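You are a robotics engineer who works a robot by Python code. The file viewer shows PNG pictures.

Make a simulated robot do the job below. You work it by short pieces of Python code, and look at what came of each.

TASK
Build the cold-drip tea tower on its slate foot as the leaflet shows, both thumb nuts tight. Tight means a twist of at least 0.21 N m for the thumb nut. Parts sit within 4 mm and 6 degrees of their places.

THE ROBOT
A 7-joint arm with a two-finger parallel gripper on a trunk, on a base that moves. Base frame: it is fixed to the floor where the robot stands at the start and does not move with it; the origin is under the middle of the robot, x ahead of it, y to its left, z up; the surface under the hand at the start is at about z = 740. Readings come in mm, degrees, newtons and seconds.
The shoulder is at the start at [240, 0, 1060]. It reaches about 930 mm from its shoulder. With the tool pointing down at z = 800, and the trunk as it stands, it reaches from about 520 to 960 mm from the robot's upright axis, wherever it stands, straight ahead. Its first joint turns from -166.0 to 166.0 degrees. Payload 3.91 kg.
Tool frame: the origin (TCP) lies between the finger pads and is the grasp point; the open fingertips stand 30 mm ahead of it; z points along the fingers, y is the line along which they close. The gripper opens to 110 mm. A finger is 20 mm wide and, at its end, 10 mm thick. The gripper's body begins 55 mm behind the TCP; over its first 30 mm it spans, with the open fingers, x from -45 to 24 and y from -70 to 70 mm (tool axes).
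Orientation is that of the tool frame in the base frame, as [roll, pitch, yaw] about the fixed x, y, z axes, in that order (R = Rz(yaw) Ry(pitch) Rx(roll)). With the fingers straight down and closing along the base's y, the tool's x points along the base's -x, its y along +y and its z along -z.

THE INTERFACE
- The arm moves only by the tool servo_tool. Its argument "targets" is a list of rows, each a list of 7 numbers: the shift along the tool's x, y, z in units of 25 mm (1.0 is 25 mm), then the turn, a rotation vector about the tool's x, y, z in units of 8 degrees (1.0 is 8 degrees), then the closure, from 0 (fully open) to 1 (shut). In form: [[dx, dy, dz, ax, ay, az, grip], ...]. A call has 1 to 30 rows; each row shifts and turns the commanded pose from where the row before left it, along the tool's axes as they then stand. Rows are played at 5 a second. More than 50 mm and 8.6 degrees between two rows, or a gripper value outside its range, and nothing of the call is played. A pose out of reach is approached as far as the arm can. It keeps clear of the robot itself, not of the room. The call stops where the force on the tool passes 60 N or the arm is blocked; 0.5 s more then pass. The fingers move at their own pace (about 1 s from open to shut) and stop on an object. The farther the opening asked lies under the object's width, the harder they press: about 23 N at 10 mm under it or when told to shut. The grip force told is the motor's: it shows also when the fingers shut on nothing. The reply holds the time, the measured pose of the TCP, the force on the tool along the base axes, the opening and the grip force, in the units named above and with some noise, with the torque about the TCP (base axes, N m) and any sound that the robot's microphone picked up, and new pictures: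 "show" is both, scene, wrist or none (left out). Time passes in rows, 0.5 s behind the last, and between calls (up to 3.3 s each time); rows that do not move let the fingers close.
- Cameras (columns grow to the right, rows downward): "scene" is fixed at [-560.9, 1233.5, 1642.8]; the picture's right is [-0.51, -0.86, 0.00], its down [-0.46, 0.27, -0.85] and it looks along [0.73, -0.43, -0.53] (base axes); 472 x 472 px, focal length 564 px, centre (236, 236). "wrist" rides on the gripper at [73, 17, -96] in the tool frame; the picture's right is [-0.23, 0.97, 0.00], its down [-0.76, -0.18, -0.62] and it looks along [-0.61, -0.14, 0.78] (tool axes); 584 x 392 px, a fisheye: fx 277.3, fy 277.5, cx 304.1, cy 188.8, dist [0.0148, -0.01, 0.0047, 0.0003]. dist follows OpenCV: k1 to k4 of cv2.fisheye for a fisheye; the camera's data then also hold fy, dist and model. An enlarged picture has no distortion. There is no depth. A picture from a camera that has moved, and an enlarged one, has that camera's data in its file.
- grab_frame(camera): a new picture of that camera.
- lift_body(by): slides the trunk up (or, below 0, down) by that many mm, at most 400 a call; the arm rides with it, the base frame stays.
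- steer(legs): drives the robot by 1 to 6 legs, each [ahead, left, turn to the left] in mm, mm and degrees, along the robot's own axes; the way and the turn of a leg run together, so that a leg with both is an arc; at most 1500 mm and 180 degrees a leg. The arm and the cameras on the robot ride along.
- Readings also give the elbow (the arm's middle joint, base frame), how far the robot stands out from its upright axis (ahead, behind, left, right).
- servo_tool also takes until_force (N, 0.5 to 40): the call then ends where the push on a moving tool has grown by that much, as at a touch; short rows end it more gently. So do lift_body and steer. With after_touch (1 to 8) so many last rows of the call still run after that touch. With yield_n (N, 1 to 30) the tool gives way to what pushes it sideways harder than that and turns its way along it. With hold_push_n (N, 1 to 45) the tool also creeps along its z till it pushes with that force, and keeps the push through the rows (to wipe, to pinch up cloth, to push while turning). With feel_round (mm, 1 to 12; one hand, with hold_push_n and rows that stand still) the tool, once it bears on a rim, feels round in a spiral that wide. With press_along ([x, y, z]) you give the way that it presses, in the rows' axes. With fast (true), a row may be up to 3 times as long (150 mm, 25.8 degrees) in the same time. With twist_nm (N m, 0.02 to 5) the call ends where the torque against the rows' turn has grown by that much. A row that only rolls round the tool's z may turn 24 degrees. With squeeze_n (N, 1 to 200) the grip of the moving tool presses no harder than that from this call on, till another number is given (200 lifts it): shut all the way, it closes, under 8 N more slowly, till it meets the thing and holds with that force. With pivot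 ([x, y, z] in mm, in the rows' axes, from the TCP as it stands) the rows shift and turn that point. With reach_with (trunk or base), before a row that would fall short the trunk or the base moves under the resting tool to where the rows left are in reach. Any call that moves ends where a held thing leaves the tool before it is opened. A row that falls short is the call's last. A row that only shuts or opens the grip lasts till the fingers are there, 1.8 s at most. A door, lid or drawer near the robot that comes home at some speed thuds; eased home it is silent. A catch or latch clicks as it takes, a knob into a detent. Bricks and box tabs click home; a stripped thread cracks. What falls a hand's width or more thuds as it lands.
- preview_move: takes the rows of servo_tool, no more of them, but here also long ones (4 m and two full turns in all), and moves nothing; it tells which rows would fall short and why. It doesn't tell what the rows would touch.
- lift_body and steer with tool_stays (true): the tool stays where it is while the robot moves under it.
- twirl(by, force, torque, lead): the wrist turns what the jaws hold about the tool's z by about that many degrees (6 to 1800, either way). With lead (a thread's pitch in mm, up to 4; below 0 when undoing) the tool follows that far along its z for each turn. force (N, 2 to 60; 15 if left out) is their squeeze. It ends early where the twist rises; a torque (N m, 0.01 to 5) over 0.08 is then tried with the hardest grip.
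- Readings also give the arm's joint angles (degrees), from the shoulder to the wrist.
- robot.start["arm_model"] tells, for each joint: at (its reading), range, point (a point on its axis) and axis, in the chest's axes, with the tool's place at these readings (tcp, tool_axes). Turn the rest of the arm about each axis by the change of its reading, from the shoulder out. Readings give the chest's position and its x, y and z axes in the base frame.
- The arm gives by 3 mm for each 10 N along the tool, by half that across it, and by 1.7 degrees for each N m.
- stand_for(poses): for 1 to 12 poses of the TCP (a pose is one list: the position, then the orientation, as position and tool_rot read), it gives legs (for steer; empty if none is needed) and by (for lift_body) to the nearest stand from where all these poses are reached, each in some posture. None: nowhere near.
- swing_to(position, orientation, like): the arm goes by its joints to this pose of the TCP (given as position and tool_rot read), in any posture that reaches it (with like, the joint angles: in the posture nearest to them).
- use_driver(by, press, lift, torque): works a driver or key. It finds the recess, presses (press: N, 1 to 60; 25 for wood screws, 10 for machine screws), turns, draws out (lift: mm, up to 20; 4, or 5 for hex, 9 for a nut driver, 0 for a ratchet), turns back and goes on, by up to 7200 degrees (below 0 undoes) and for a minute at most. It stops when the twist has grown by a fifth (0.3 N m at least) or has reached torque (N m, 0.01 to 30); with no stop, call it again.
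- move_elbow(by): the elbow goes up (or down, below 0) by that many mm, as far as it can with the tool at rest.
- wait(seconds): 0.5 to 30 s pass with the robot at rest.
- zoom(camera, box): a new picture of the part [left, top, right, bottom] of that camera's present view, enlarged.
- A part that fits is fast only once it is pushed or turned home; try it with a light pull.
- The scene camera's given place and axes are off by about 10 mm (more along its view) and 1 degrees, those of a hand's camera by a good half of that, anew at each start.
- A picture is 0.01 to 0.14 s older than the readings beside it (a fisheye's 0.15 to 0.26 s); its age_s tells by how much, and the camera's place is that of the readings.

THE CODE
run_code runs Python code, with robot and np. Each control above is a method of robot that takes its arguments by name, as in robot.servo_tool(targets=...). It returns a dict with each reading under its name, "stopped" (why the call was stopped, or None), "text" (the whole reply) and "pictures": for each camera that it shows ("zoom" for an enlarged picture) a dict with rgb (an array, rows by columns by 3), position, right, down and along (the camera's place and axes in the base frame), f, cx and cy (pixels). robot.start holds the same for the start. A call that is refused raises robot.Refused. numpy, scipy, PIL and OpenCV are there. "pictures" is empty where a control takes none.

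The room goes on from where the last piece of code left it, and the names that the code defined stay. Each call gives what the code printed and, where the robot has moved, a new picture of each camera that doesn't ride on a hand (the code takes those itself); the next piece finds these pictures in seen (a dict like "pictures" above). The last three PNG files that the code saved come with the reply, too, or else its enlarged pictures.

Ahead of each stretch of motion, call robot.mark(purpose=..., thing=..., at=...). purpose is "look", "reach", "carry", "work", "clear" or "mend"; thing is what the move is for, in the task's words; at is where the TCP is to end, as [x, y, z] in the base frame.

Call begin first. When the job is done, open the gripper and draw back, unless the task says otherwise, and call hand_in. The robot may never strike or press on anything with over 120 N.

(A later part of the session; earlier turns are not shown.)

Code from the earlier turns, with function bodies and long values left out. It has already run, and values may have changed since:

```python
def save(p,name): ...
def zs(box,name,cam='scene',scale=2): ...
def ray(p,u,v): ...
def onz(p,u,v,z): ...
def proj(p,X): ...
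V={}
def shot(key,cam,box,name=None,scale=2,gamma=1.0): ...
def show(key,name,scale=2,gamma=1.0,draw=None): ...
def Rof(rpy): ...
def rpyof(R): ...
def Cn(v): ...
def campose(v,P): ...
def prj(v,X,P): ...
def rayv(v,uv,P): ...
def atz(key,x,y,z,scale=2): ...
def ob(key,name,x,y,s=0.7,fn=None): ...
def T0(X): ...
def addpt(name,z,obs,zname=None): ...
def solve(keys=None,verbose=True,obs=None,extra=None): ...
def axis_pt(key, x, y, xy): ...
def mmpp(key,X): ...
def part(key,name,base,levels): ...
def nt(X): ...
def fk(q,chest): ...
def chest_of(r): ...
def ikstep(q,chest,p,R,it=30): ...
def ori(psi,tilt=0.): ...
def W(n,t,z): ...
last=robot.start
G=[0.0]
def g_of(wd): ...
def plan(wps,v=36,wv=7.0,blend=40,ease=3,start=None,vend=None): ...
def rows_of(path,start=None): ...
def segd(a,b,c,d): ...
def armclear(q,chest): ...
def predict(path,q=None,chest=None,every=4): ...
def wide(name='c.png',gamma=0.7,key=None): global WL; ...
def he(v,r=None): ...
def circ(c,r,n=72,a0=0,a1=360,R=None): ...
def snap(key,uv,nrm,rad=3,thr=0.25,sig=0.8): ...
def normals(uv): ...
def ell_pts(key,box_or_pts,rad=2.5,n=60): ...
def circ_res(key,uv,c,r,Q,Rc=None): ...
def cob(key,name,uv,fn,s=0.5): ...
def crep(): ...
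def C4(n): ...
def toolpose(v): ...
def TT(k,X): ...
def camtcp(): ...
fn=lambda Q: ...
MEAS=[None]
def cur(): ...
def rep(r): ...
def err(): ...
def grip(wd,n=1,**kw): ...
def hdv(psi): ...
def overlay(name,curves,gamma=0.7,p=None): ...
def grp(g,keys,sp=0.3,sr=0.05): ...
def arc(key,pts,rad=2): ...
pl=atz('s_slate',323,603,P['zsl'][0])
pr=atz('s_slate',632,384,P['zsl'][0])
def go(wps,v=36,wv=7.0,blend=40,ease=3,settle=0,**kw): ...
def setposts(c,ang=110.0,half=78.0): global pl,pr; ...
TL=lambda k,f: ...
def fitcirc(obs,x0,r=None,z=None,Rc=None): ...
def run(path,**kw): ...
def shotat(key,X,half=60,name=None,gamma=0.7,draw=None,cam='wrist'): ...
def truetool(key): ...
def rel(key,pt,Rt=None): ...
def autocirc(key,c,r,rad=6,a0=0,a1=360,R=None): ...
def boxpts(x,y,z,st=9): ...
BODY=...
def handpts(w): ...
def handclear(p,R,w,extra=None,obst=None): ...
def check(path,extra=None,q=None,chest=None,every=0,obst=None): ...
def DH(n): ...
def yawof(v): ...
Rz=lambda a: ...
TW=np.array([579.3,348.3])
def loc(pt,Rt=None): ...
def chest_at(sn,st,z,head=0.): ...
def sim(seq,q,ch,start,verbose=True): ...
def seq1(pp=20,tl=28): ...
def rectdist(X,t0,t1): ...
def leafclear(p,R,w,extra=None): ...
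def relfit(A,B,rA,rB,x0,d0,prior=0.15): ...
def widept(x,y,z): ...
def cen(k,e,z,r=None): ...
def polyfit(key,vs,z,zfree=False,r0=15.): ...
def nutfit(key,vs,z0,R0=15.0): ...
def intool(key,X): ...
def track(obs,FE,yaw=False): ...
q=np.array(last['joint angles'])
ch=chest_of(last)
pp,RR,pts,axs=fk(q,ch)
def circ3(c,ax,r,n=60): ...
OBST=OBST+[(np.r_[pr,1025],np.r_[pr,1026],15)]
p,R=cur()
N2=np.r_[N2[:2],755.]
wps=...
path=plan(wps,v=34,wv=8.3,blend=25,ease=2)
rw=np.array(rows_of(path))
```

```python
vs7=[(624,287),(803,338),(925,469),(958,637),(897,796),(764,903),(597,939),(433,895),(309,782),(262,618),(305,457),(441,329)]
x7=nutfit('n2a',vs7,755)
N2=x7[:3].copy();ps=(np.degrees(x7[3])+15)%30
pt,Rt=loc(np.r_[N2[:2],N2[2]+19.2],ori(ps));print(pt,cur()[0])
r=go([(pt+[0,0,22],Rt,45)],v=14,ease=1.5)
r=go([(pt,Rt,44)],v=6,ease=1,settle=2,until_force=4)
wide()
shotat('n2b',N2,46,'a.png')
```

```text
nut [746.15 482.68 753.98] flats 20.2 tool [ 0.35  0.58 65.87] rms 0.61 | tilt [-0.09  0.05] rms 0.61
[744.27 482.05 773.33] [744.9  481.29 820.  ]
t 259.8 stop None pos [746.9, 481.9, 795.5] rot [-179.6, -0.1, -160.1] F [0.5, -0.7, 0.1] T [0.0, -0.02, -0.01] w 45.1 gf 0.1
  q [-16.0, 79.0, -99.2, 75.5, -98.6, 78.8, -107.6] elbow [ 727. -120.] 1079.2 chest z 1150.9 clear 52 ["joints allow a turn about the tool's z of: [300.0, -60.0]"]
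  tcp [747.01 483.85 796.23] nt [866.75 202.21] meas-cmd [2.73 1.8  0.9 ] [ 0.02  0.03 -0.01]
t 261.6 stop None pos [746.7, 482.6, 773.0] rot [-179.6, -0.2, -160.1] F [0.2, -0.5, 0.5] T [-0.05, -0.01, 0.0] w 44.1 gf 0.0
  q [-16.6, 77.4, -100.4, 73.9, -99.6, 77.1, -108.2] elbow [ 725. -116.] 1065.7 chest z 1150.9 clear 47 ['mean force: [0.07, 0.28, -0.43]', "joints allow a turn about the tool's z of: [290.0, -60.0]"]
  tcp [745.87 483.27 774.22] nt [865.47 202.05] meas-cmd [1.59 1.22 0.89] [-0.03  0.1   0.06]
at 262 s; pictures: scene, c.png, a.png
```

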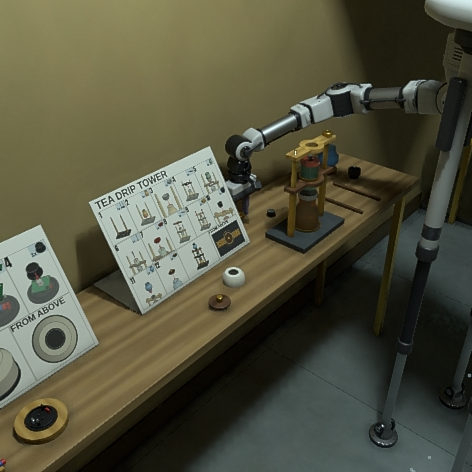

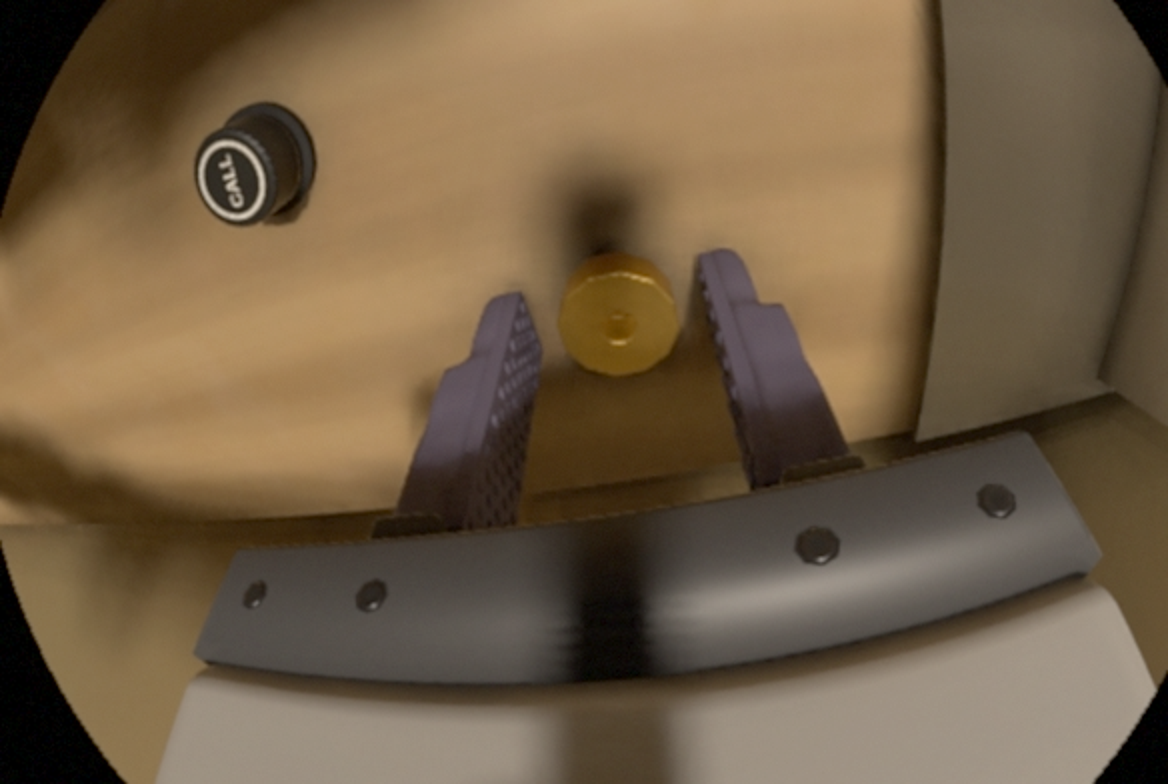

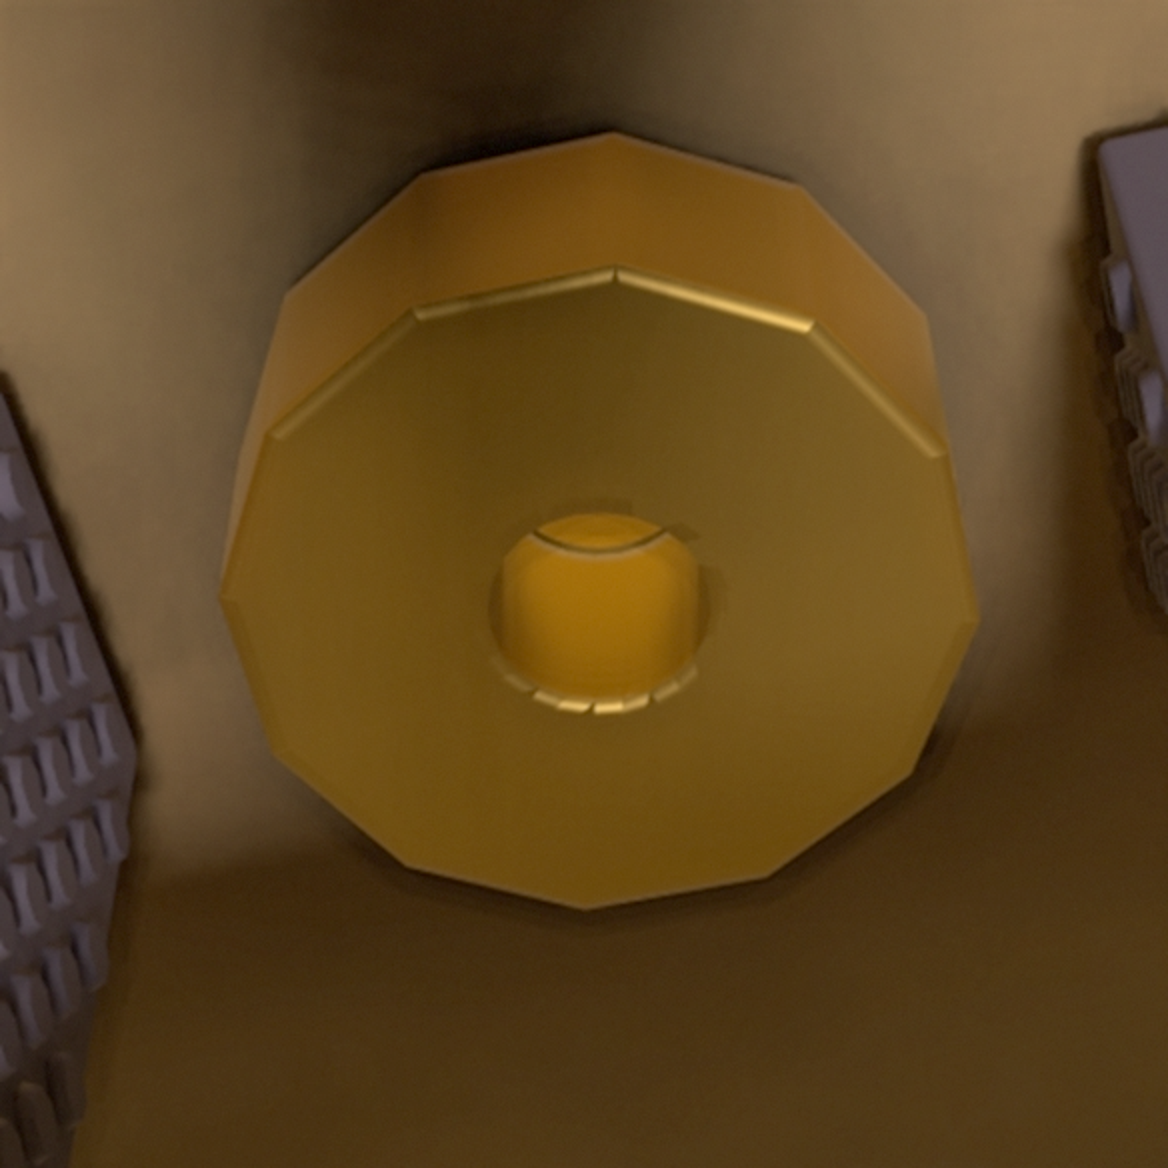

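```python
vs8=[(616,265),(816,320),(947,453),(979,620),(913,775),(770,879),(589,911),(408,867),(274,756),(220,598),(268,435),(412,307)]
x8=nutfit('n2b',vs8,755);o=intool('n2b',x8[:3])
assert abs(o[0])<0.9 and abs(o[1])<1.5
p1,R=cur()
r=run([(p1,R,g_of(33)),(p1,R,g_of(24)),(p1,R,g_of(16)),(p1,R,g_of(16)),(p1,R,g_of(16))])
wide()
shotat('n2c',N2,46,'a.png')
wps=[(p1+[0,0,90],R),(W(835,195,1000),ori(20)),(W(785,203,1098),ori(20)),(np.r_[pl-[1.5,1.5],1106],ori(20)),(np.r_[pl-[1.5,1.5],1100],ori(20))]
path=plan(wps,v=36,blend=40)
check(path,every=3,extra=np.array([[0,0,34.]]))
print('leaf/wall',[int(leafclear(p_,R_,28)) for p_,R_,g in path])
```

```text
nut [746.11 483.43 754.95] flats 20.2 tool [-0.32  0.17 19.27] rms 0.67 | tilt [ 0.34 -0.56] rms 0.50
t 263.4 stop None pos [746.7, 482.5, 773.0] rot [-179.6, -0.2, -160.1] F [-0.5, 0.6, 0.1] T [0.0, 0.02, 0.0] w 28.2 gf 23.1
  q [-16.5, 77.4, -100.4, 73.9, -99.6, 77.1, -108.2] elbow [ 725. -116.] 1065.7 chest z 1150.9 clear 47 ['mean force: [0.26, -0.02, -0.07]', "joints allow a turn about the tool's z of: [290.0, -60.0]"]
  tcp [745.86 483.25 774.21] nt [865.46 202.04] meas-cmd [1.58 1.2  0.88] [-0.03  0.11  0.06]
rows 17 hand clear [ 80  80  80  79  76  69  67  75  91 111 103  89  67  48  38  36  32]
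0 nt [864. 201.] 779 q [ -16.   78. -100.   75.  -99.   78. -108.] elbow [ 725. -121.] 1069 clear 48 err 0.000
3 nt [862. 201.] 857 q [ -14.   84.  -96.   80.  -95.   83. -106.] elbow [ 732. -132.] 1108 clear 72 err 0.000
6 nt [844. 197.] 956 q [ -12.   91.  -90.   87.  -89.   91. -102.] elbow [ 734. -147.] 1158 clear 112 err 0.000
9 nt [810. 199.] 1050 q [-11.  98. -83.  91. -82.  97. -97.] elbow [ 730. -150.] 1205 clear 158 err 0.000
12 nt [739. 205.] 1101 q [-11. 102. -77. 100. -76. 100. -87.] elbow [ 724. -149.] 1234 clear 167 err 0.000
15 nt [662. 208.] 1104 q [-12. 103. -75. 110. -72.  99. -75.] elbow [ 722. -142.] 1243 clear 157 err 0.000
16 nt [661. 208.] 1100 q [-12. 103. -76. 111. -72.  99. -75.] elbow [ 723. -142.] 1241 clear 153 err 0.000
min clear 48
leaf/wall [20, 20, 20, 20, 21, 25, 41, 54, 65, 80, 97, 120, 151, 184, 212, 227, 229]
at 263 s; pictures: scene, c.png, a.png
```

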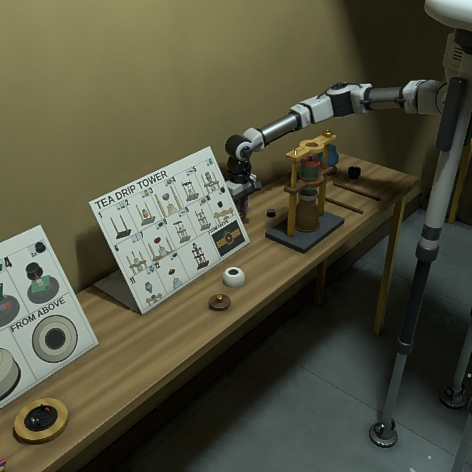

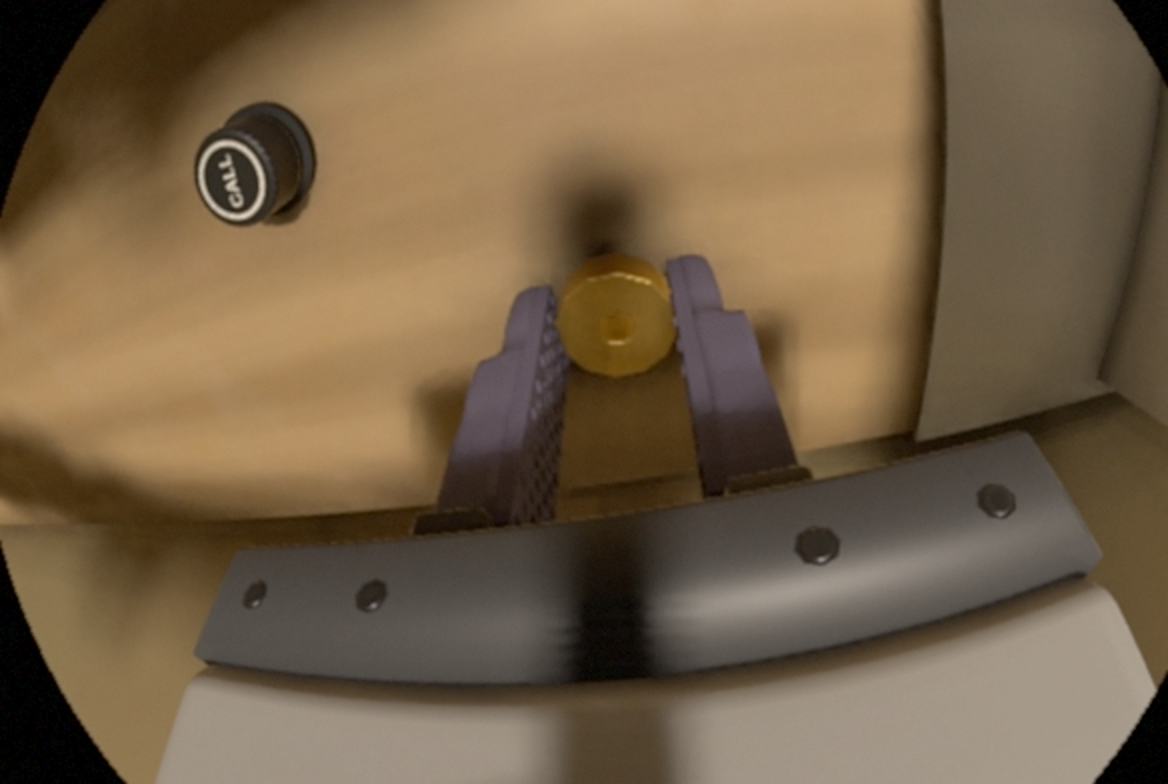

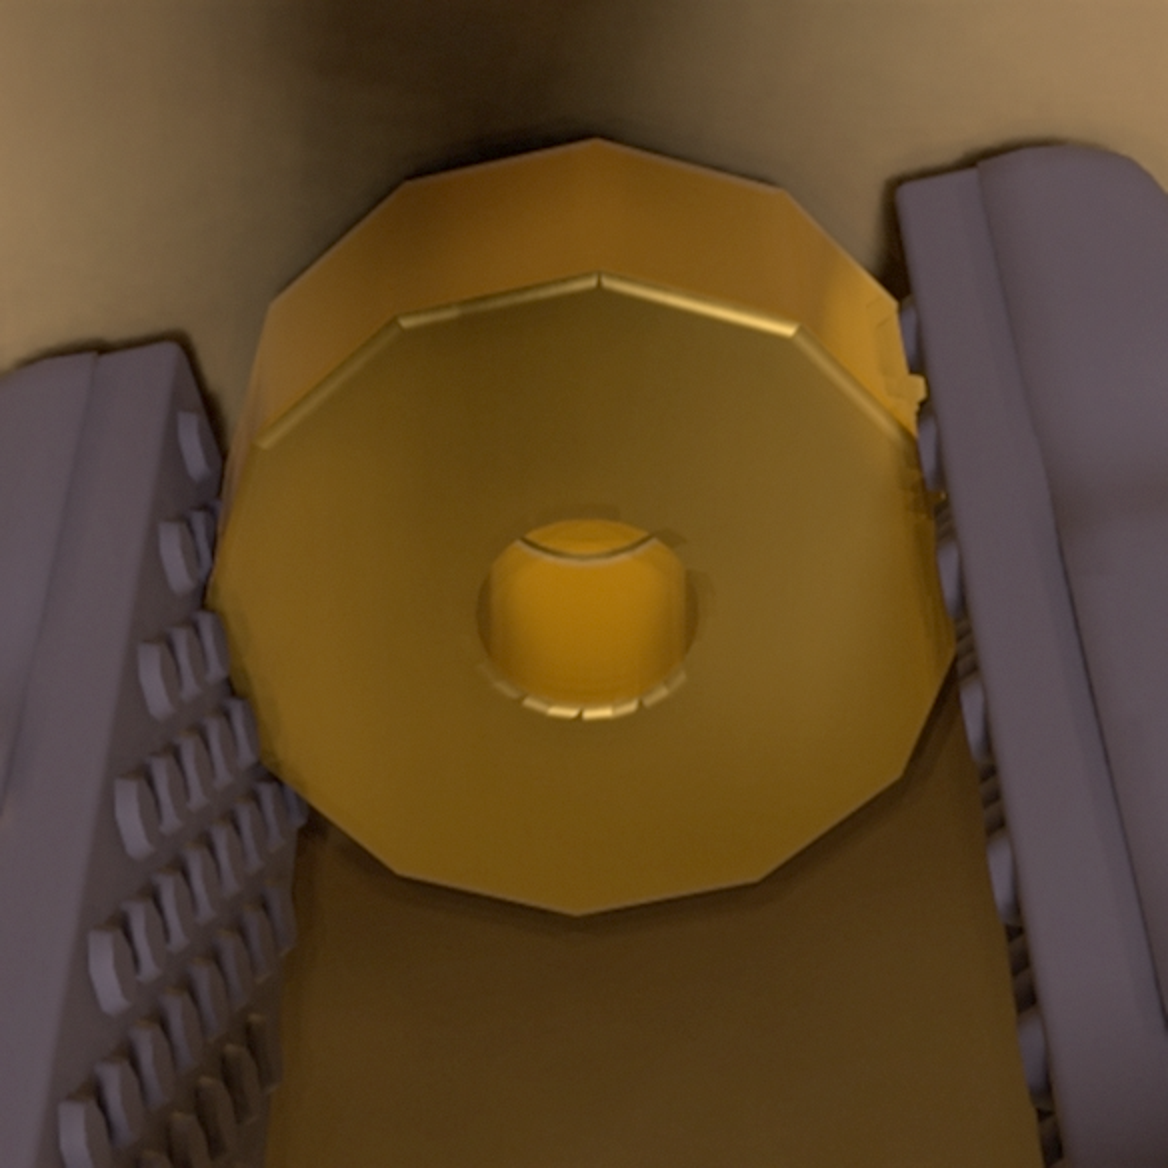

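```python
robot.mark(purpose='carry',thing='second thumb nut',at=[553.,421.,1060.])
r=run(path+[path[-1]]*2)
wide()
shotat('q1n',MEAS[0][0]-[0,0,19],44,'a.png')
shotat('q1p',np.r_[pl,1028],36,'c.png')
shotat('q1s',np.r_[pl,1055],18,'b.png',cam='scene')
shotat('q1r',np.r_[pr,1030],32,None)
```

```text
t 267.3 stop None pos [553.3, 418.9, 1101.7] rot [179.8, -0.1, -160.0] F [0.2, -0.3, -1.2] T [-0.04, 0.0, 0.0] w 28.2 gf 22.8
  q [-11.8, 105.5, -76.9, 110.4, -70.8, 96.2, -75.8] elbow [ 720. -146.] 1252.5 chest z 1150.4 clear 154 ['mean force: [-0.12, 0.1, -0.56]', "joints allow a turn about the tool's z of: [250.0, -100.0]"]
  tcp [ 553.34  417.97 1100.9 ] nt [662.21 205.82] meas-cmd [ 2.25 -1.8   0.9 ] [0.11 0.17 0.05]
at 267 s; pictures: scene, a.png, c.png, b.png
```

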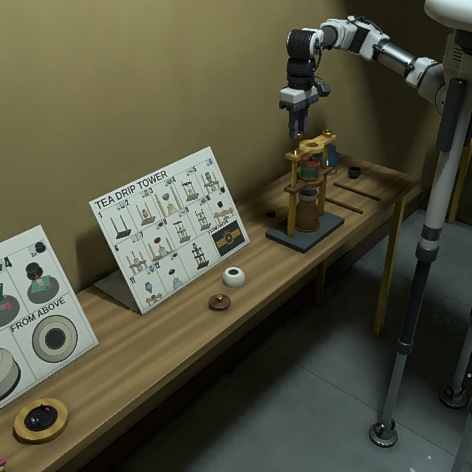

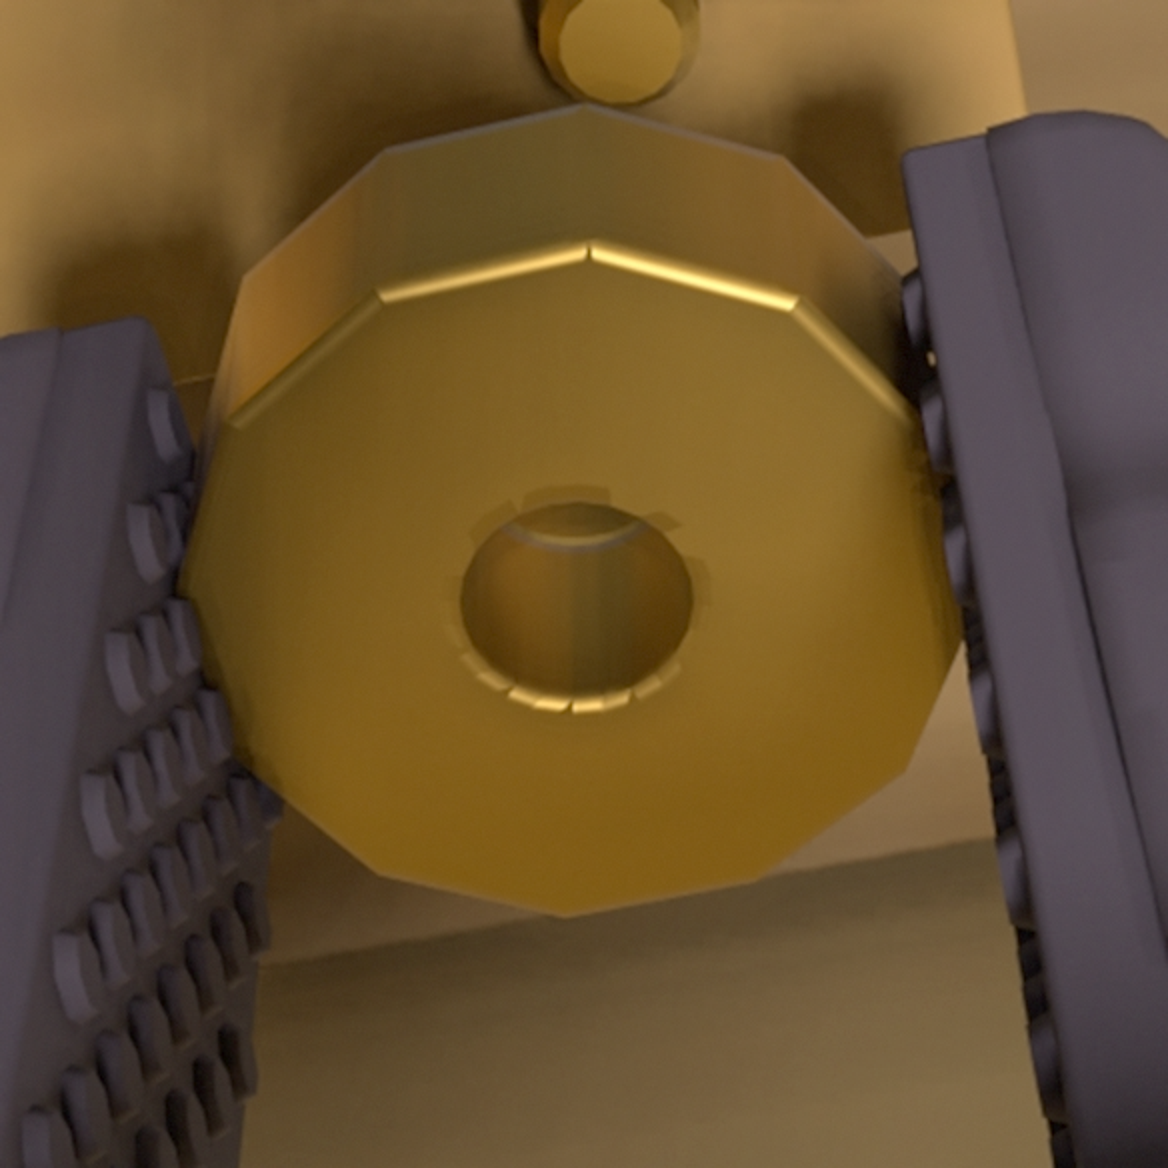

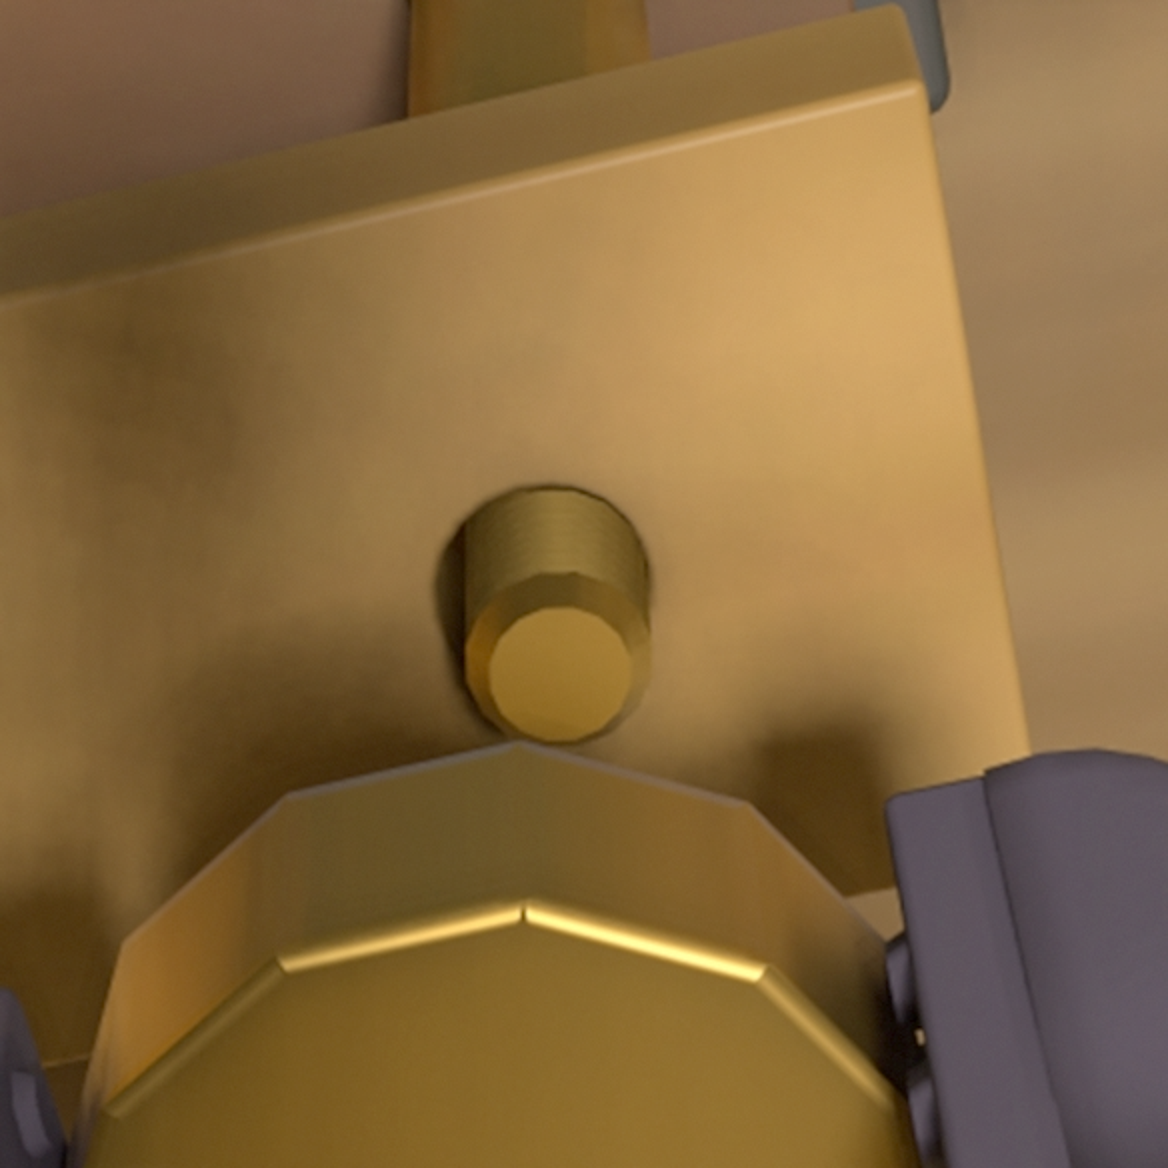

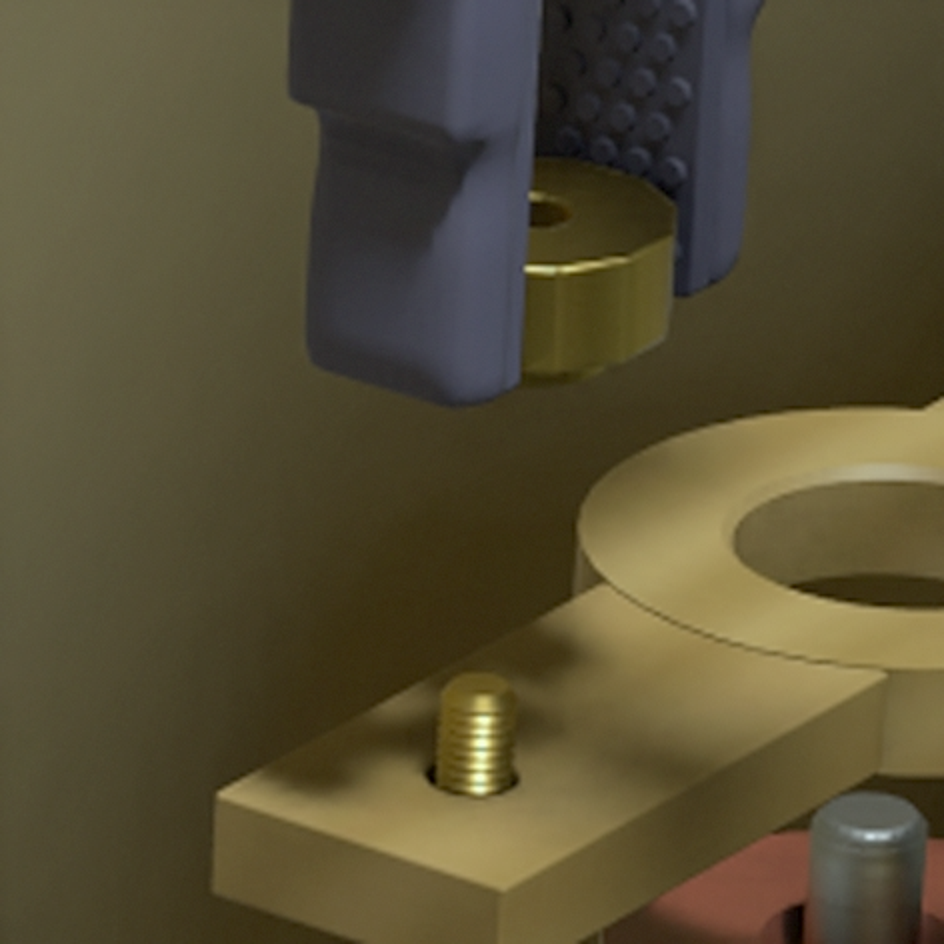

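```python
vs9=[(590,241),(801,296),(905,771),(757,880),(567,917),(378,873),(180,592),(229,422),(377,288)]
x9=nutfit('q1n',vs9,1081)
zs=axis_pt('q1s',480,685,pl);zn=axis_pt('q1s',533,212,pl);e=axis_pt('q1s',676,222,pl)
print('scene post',zs,axis_pt('q1s',476,750,pl),'nut',zn,'edge',e,axis_pt('q1s',671,320,pl))
zt=x9[2]+0.5-(zn[0]-zs[0]);print('tip z',zt)
for z in(zt-1,zt,zt+1):
    a=atz('q1p',560,674,z);d=a[:2]-x9[:2];print(z,a,d,'lat %.2f'%(d@[np.cos(np.radians(54)),np.sin(np.radians(54))]))
show('q1r','a.png',gamma=0.7)
shotat('q1c',np.r_[TW,1021],70,'c.png')
```

```text
nut [ 553.82  417.94 1081.63] flats 20.4 tool [-0.47 -0.25 19.27] rms 0.61 | tilt [ 0.28 -0.4 ] rms 0.49
scene post (np.float64(1032.0276104585405), array(-1.95)) (np.float64(1024.9103033649953), array(-1.88)) nut (np.float64(1082.8277888560133), array(-4.82)) edge (np.float64(1082.3486523812117), array(-18.95)) (np.float64(1072.007257705351), array(-19.01))
tip z 1031.3283730465234
1030.3283730465234 [ 554.51  420.69 1030.33] [0.7  2.76] lat 2.64
1031.3283730465234 [ 554.07  420.61 1031.33] [0.25 2.67] lat 2.31
1032.3283730465234 [ 553.62  420.53 1032.33] [-0.2   2.59] lat 1.98
at 267 s; pictures: a.png, c.png
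```

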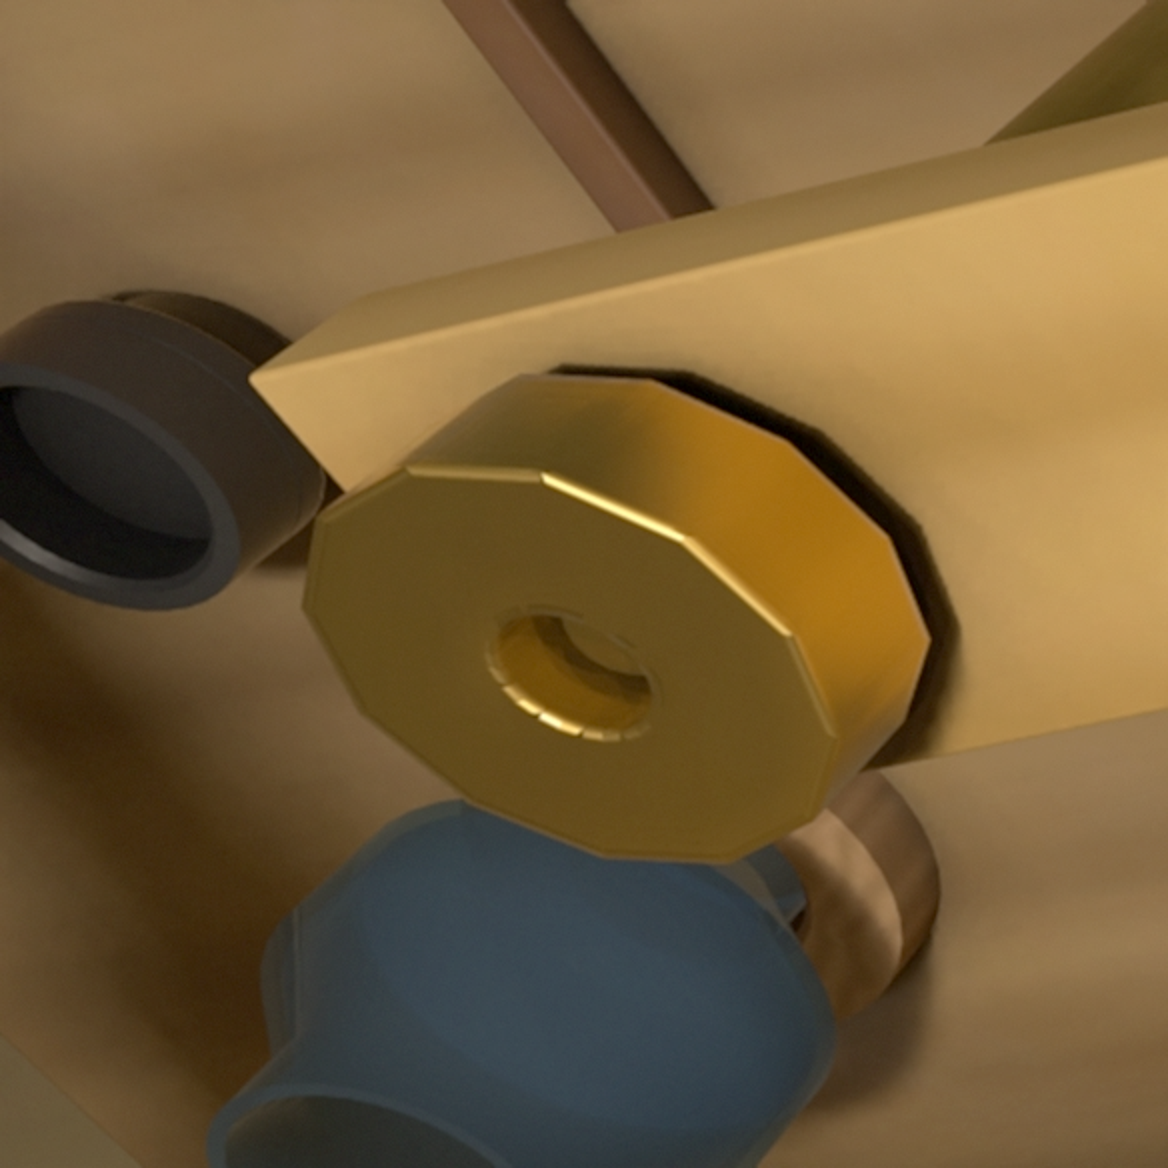

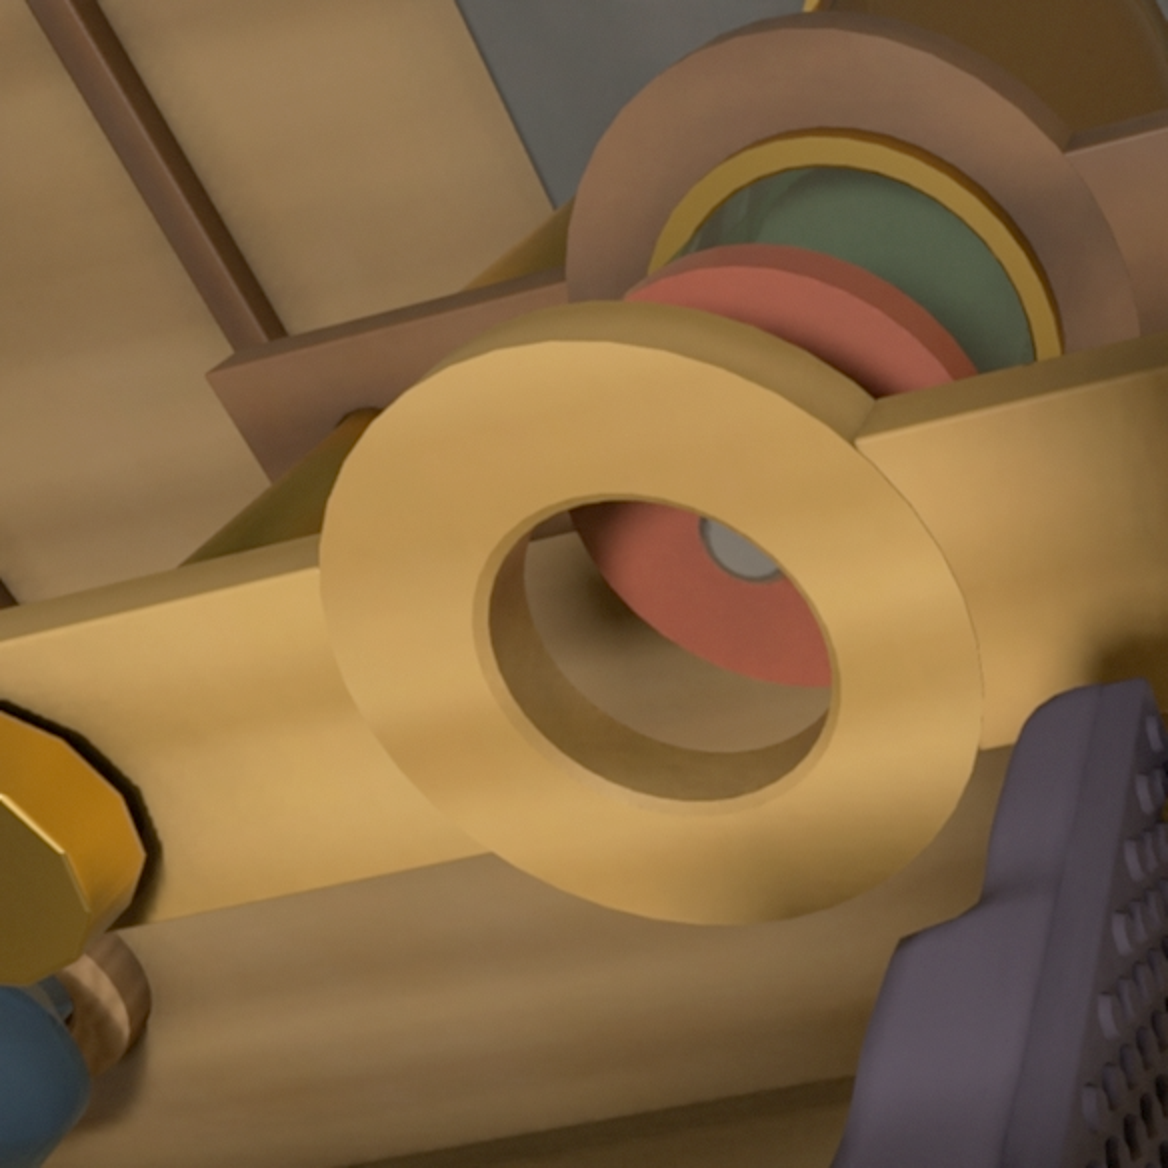

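```python
PL=atz('q1p',560,674,zt)
FE=dict(cFL=atz('q1p',923,83,zt-10.6),cFR=atz('q1r',251,378,zt-10.6),v1=atz('q1r',543,473,zt+3.9),v2=atz('q1r',792,634,zt+3.9))
print(FE,np.linalg.norm(FE['cFL']-FE['cFR']))
p,R=cur();d=PL[:2]-x9[:2]
pt=p+np.r_[d,-31.]
r=go([(pt+[0,0,12],R),(pt,R)],v=7,blend=4,ease=1.5,settle=2,until_force=3)
wide()
shotat('q2w',np.r_[PL[:2],1034],70,'a.png')
shotat('q2r',np.r_[pr,1030],34,'c.png')
shotat('q2s',np.r_[pl,1038],14,'b.png',cam='scene')
```

```text
{'cFL': array([ 531.51,  432.78, 1020.73]), 'cFR': array([ 598.11,  248.85, 1020.73]), 'v1': array([ 593.  ,  276.46, 1035.23]), 'v2': array([ 603.13,  287.44, 1035.23])} 195.61683556711353
t 269.5 stop None pos [552.6, 423.2, 1069.1] rot [179.8, -0.1, -160.0] F [-0.3, 0.3, -0.5] T [0.03, -0.02, -0.01] w 28.1 gf 22.0
  q [-12.2, 103.4, -80.2, 111.7, -73.9, 93.8, -75.3] elbow [ 724. -148.] 1241.7 chest z 1150.4 clear 122 ['mean force: [-0.04, -0.19, -0.76]', "joints allow a turn about the tool's z of: [250.0, -100.0]"]
  tcp [ 552.57  423.49 1068.03] nt [663.36 211.28] meas-cmd [ 1.23  1.05 -0.97] [0.16 0.15 0.08]
at 270 s; pictures: scene, a.png, c.png, b.png
```

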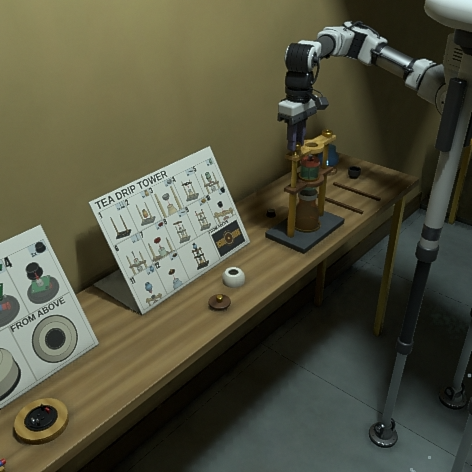

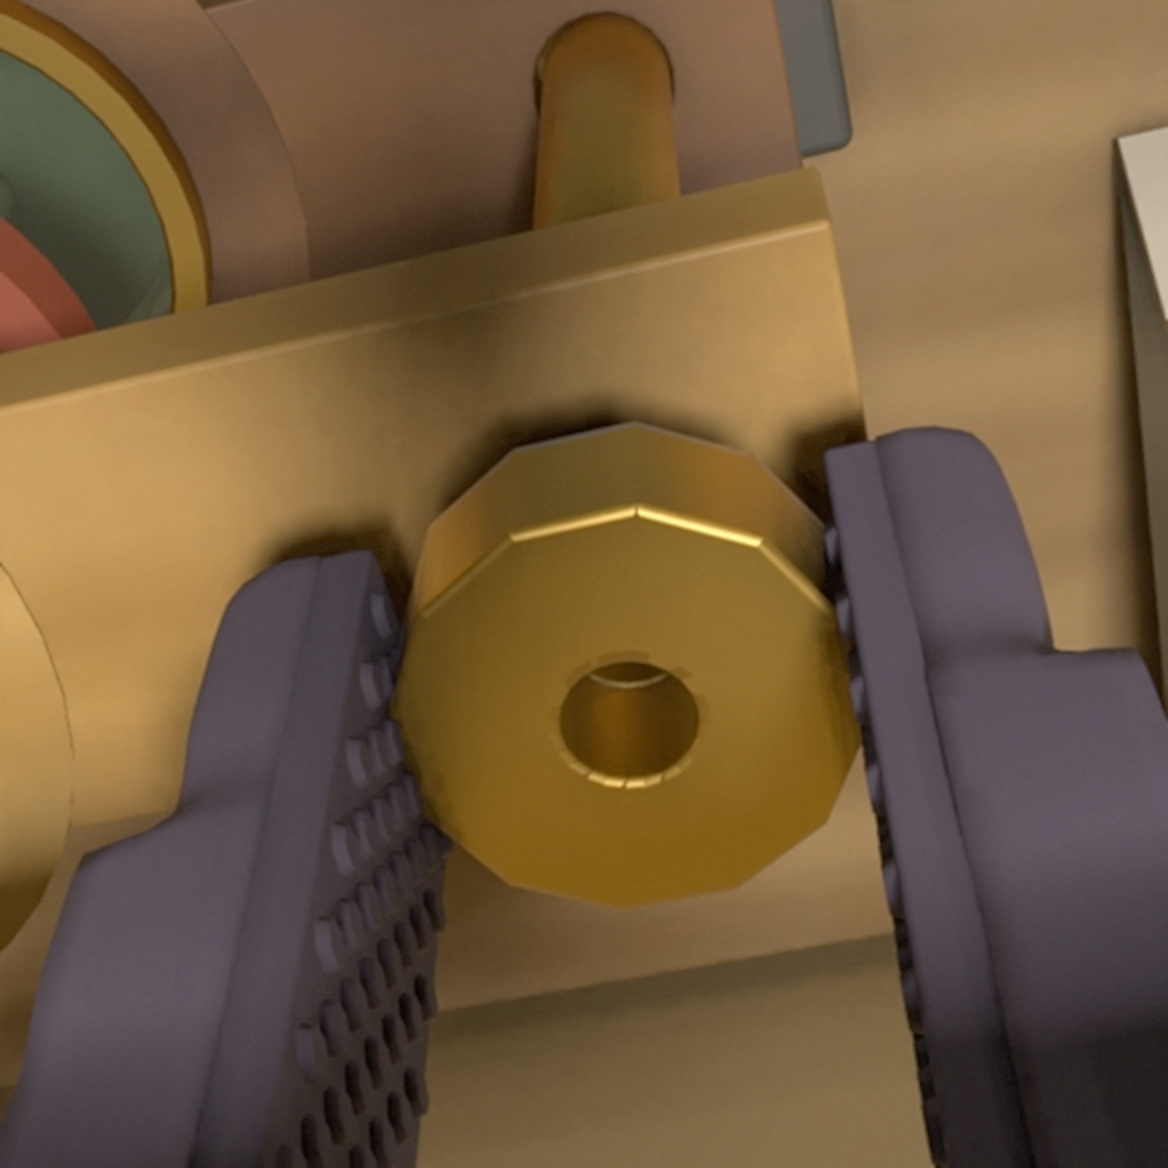

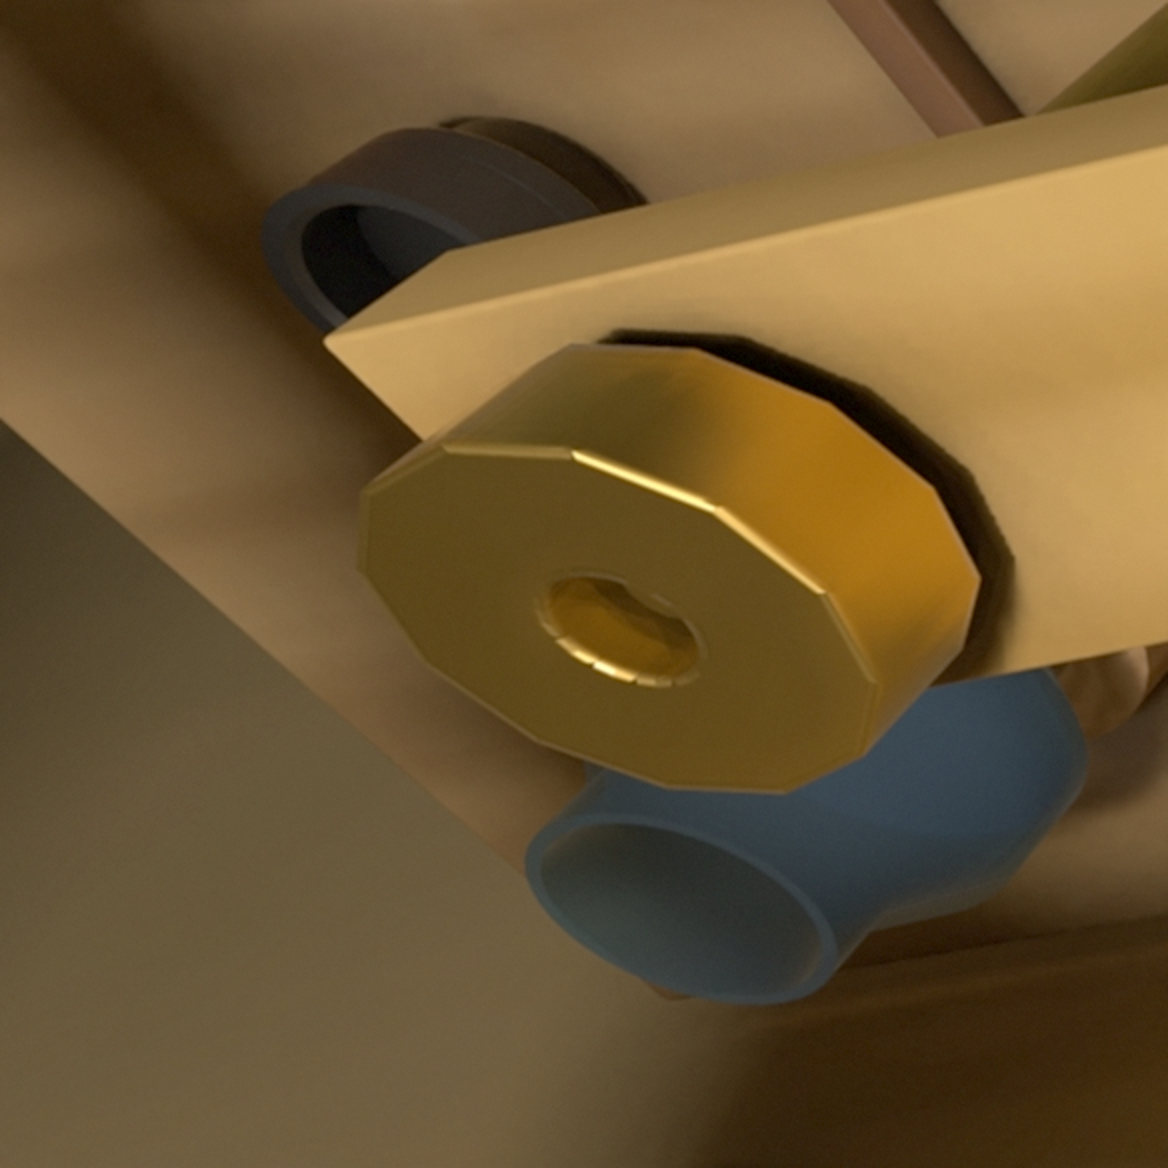

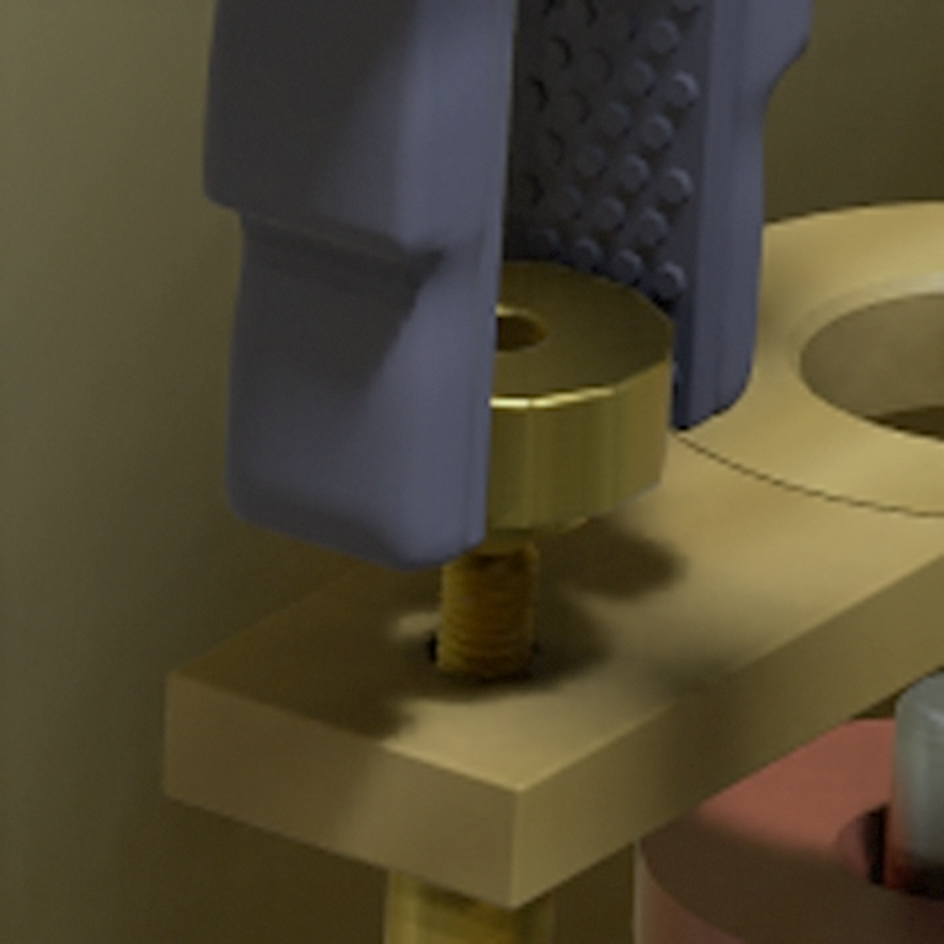

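```python
sh=track([('q2w','cFL',(830,222)),('q2r','cFR',(325,341)),('q2r','v1',(573,450)),('q2r','v2',(828,594))],FE)
pt_,Rt_=toolpose(V['q2w']);nut=pt_+Rt_@[-0.47,-0.25,19.27]
print('post-nut',PL+sh-nut)
print('scene post',axis_pt('q2s',487,610,pl),'nut edge',axis_pt('q2s',672,340,pl),axis_pt('q2s',665,450,pl))
```

```text
shift [-0.51  1.84 -1.61] res [ 0.04  0.1  -0.02  0.02  0.08  0.01 -0.1  -0.13]
post-nut [  0.51  -1.02 -19.04]
scene post (np.float64(1025.7507358957075), array(-1.88)) nut edge (np.float64(1050.387631558815), array(-15.87)) (np.float64(1040.6464531088786), array(-15.8))
at 270 s; pictures: none, as the robot has not moved
```

```python
p,R=cur();d=np.array([0.4,-0.95,0])
path=[(p+d*0.7+[0,0,-0.7],R,G[0]),(p+d+[0,0,-1.7],R,G[0])]+[(p+d+[0,0,-z],R,G[0]) for z in (2.7,3.7,4.7,5.6,6.5,7.4,8.2,9.0,9.8,10.6,11.4)]
r=run(path,until_force=2.5)
wide()
shotat('q3w',np.r_[PL[:2],1034],70,'a.png')
shotat('q3s',np.r_[pl,1038],14,'b.png',cam='scene')
print(p[2]-cur()[0][2])
```

```text
t 272.5 stop stopped in row 12: the force on the tool changed by as much as was asked; the commanded pose now lies on the row's line, as far along as the tool got pos [553.8, 421.6, 1059.4] rot [179.8, 0.0, -160.0] F [0.1, 0.6, -0.1] T [0.02, -0.02, -0.01] w 28.1 gf 22.4
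  q [-12.0, 102.7, -81.0, 112.4, -74.8, 93.1, -75.1] elbow [ 725. -147.] 1234.7 chest z 1150.4 clear 113 ["joints allow a turn about the tool's z of: [250.0, -100.0]", "stopped in row 12: the force on the tool changed by as much as was asked; the commanded pose now lies on the row's line, as far along as the tool got"]
  tcp [ 552.14  422.16 1059.51] nt [662.5  210.18] meas-cmd [0.39 0.67 0.  ] [0.23 0.17 0.04]
9.48743384947079
at 273 s; pictures: scene, c.png, a.png, b.png
```

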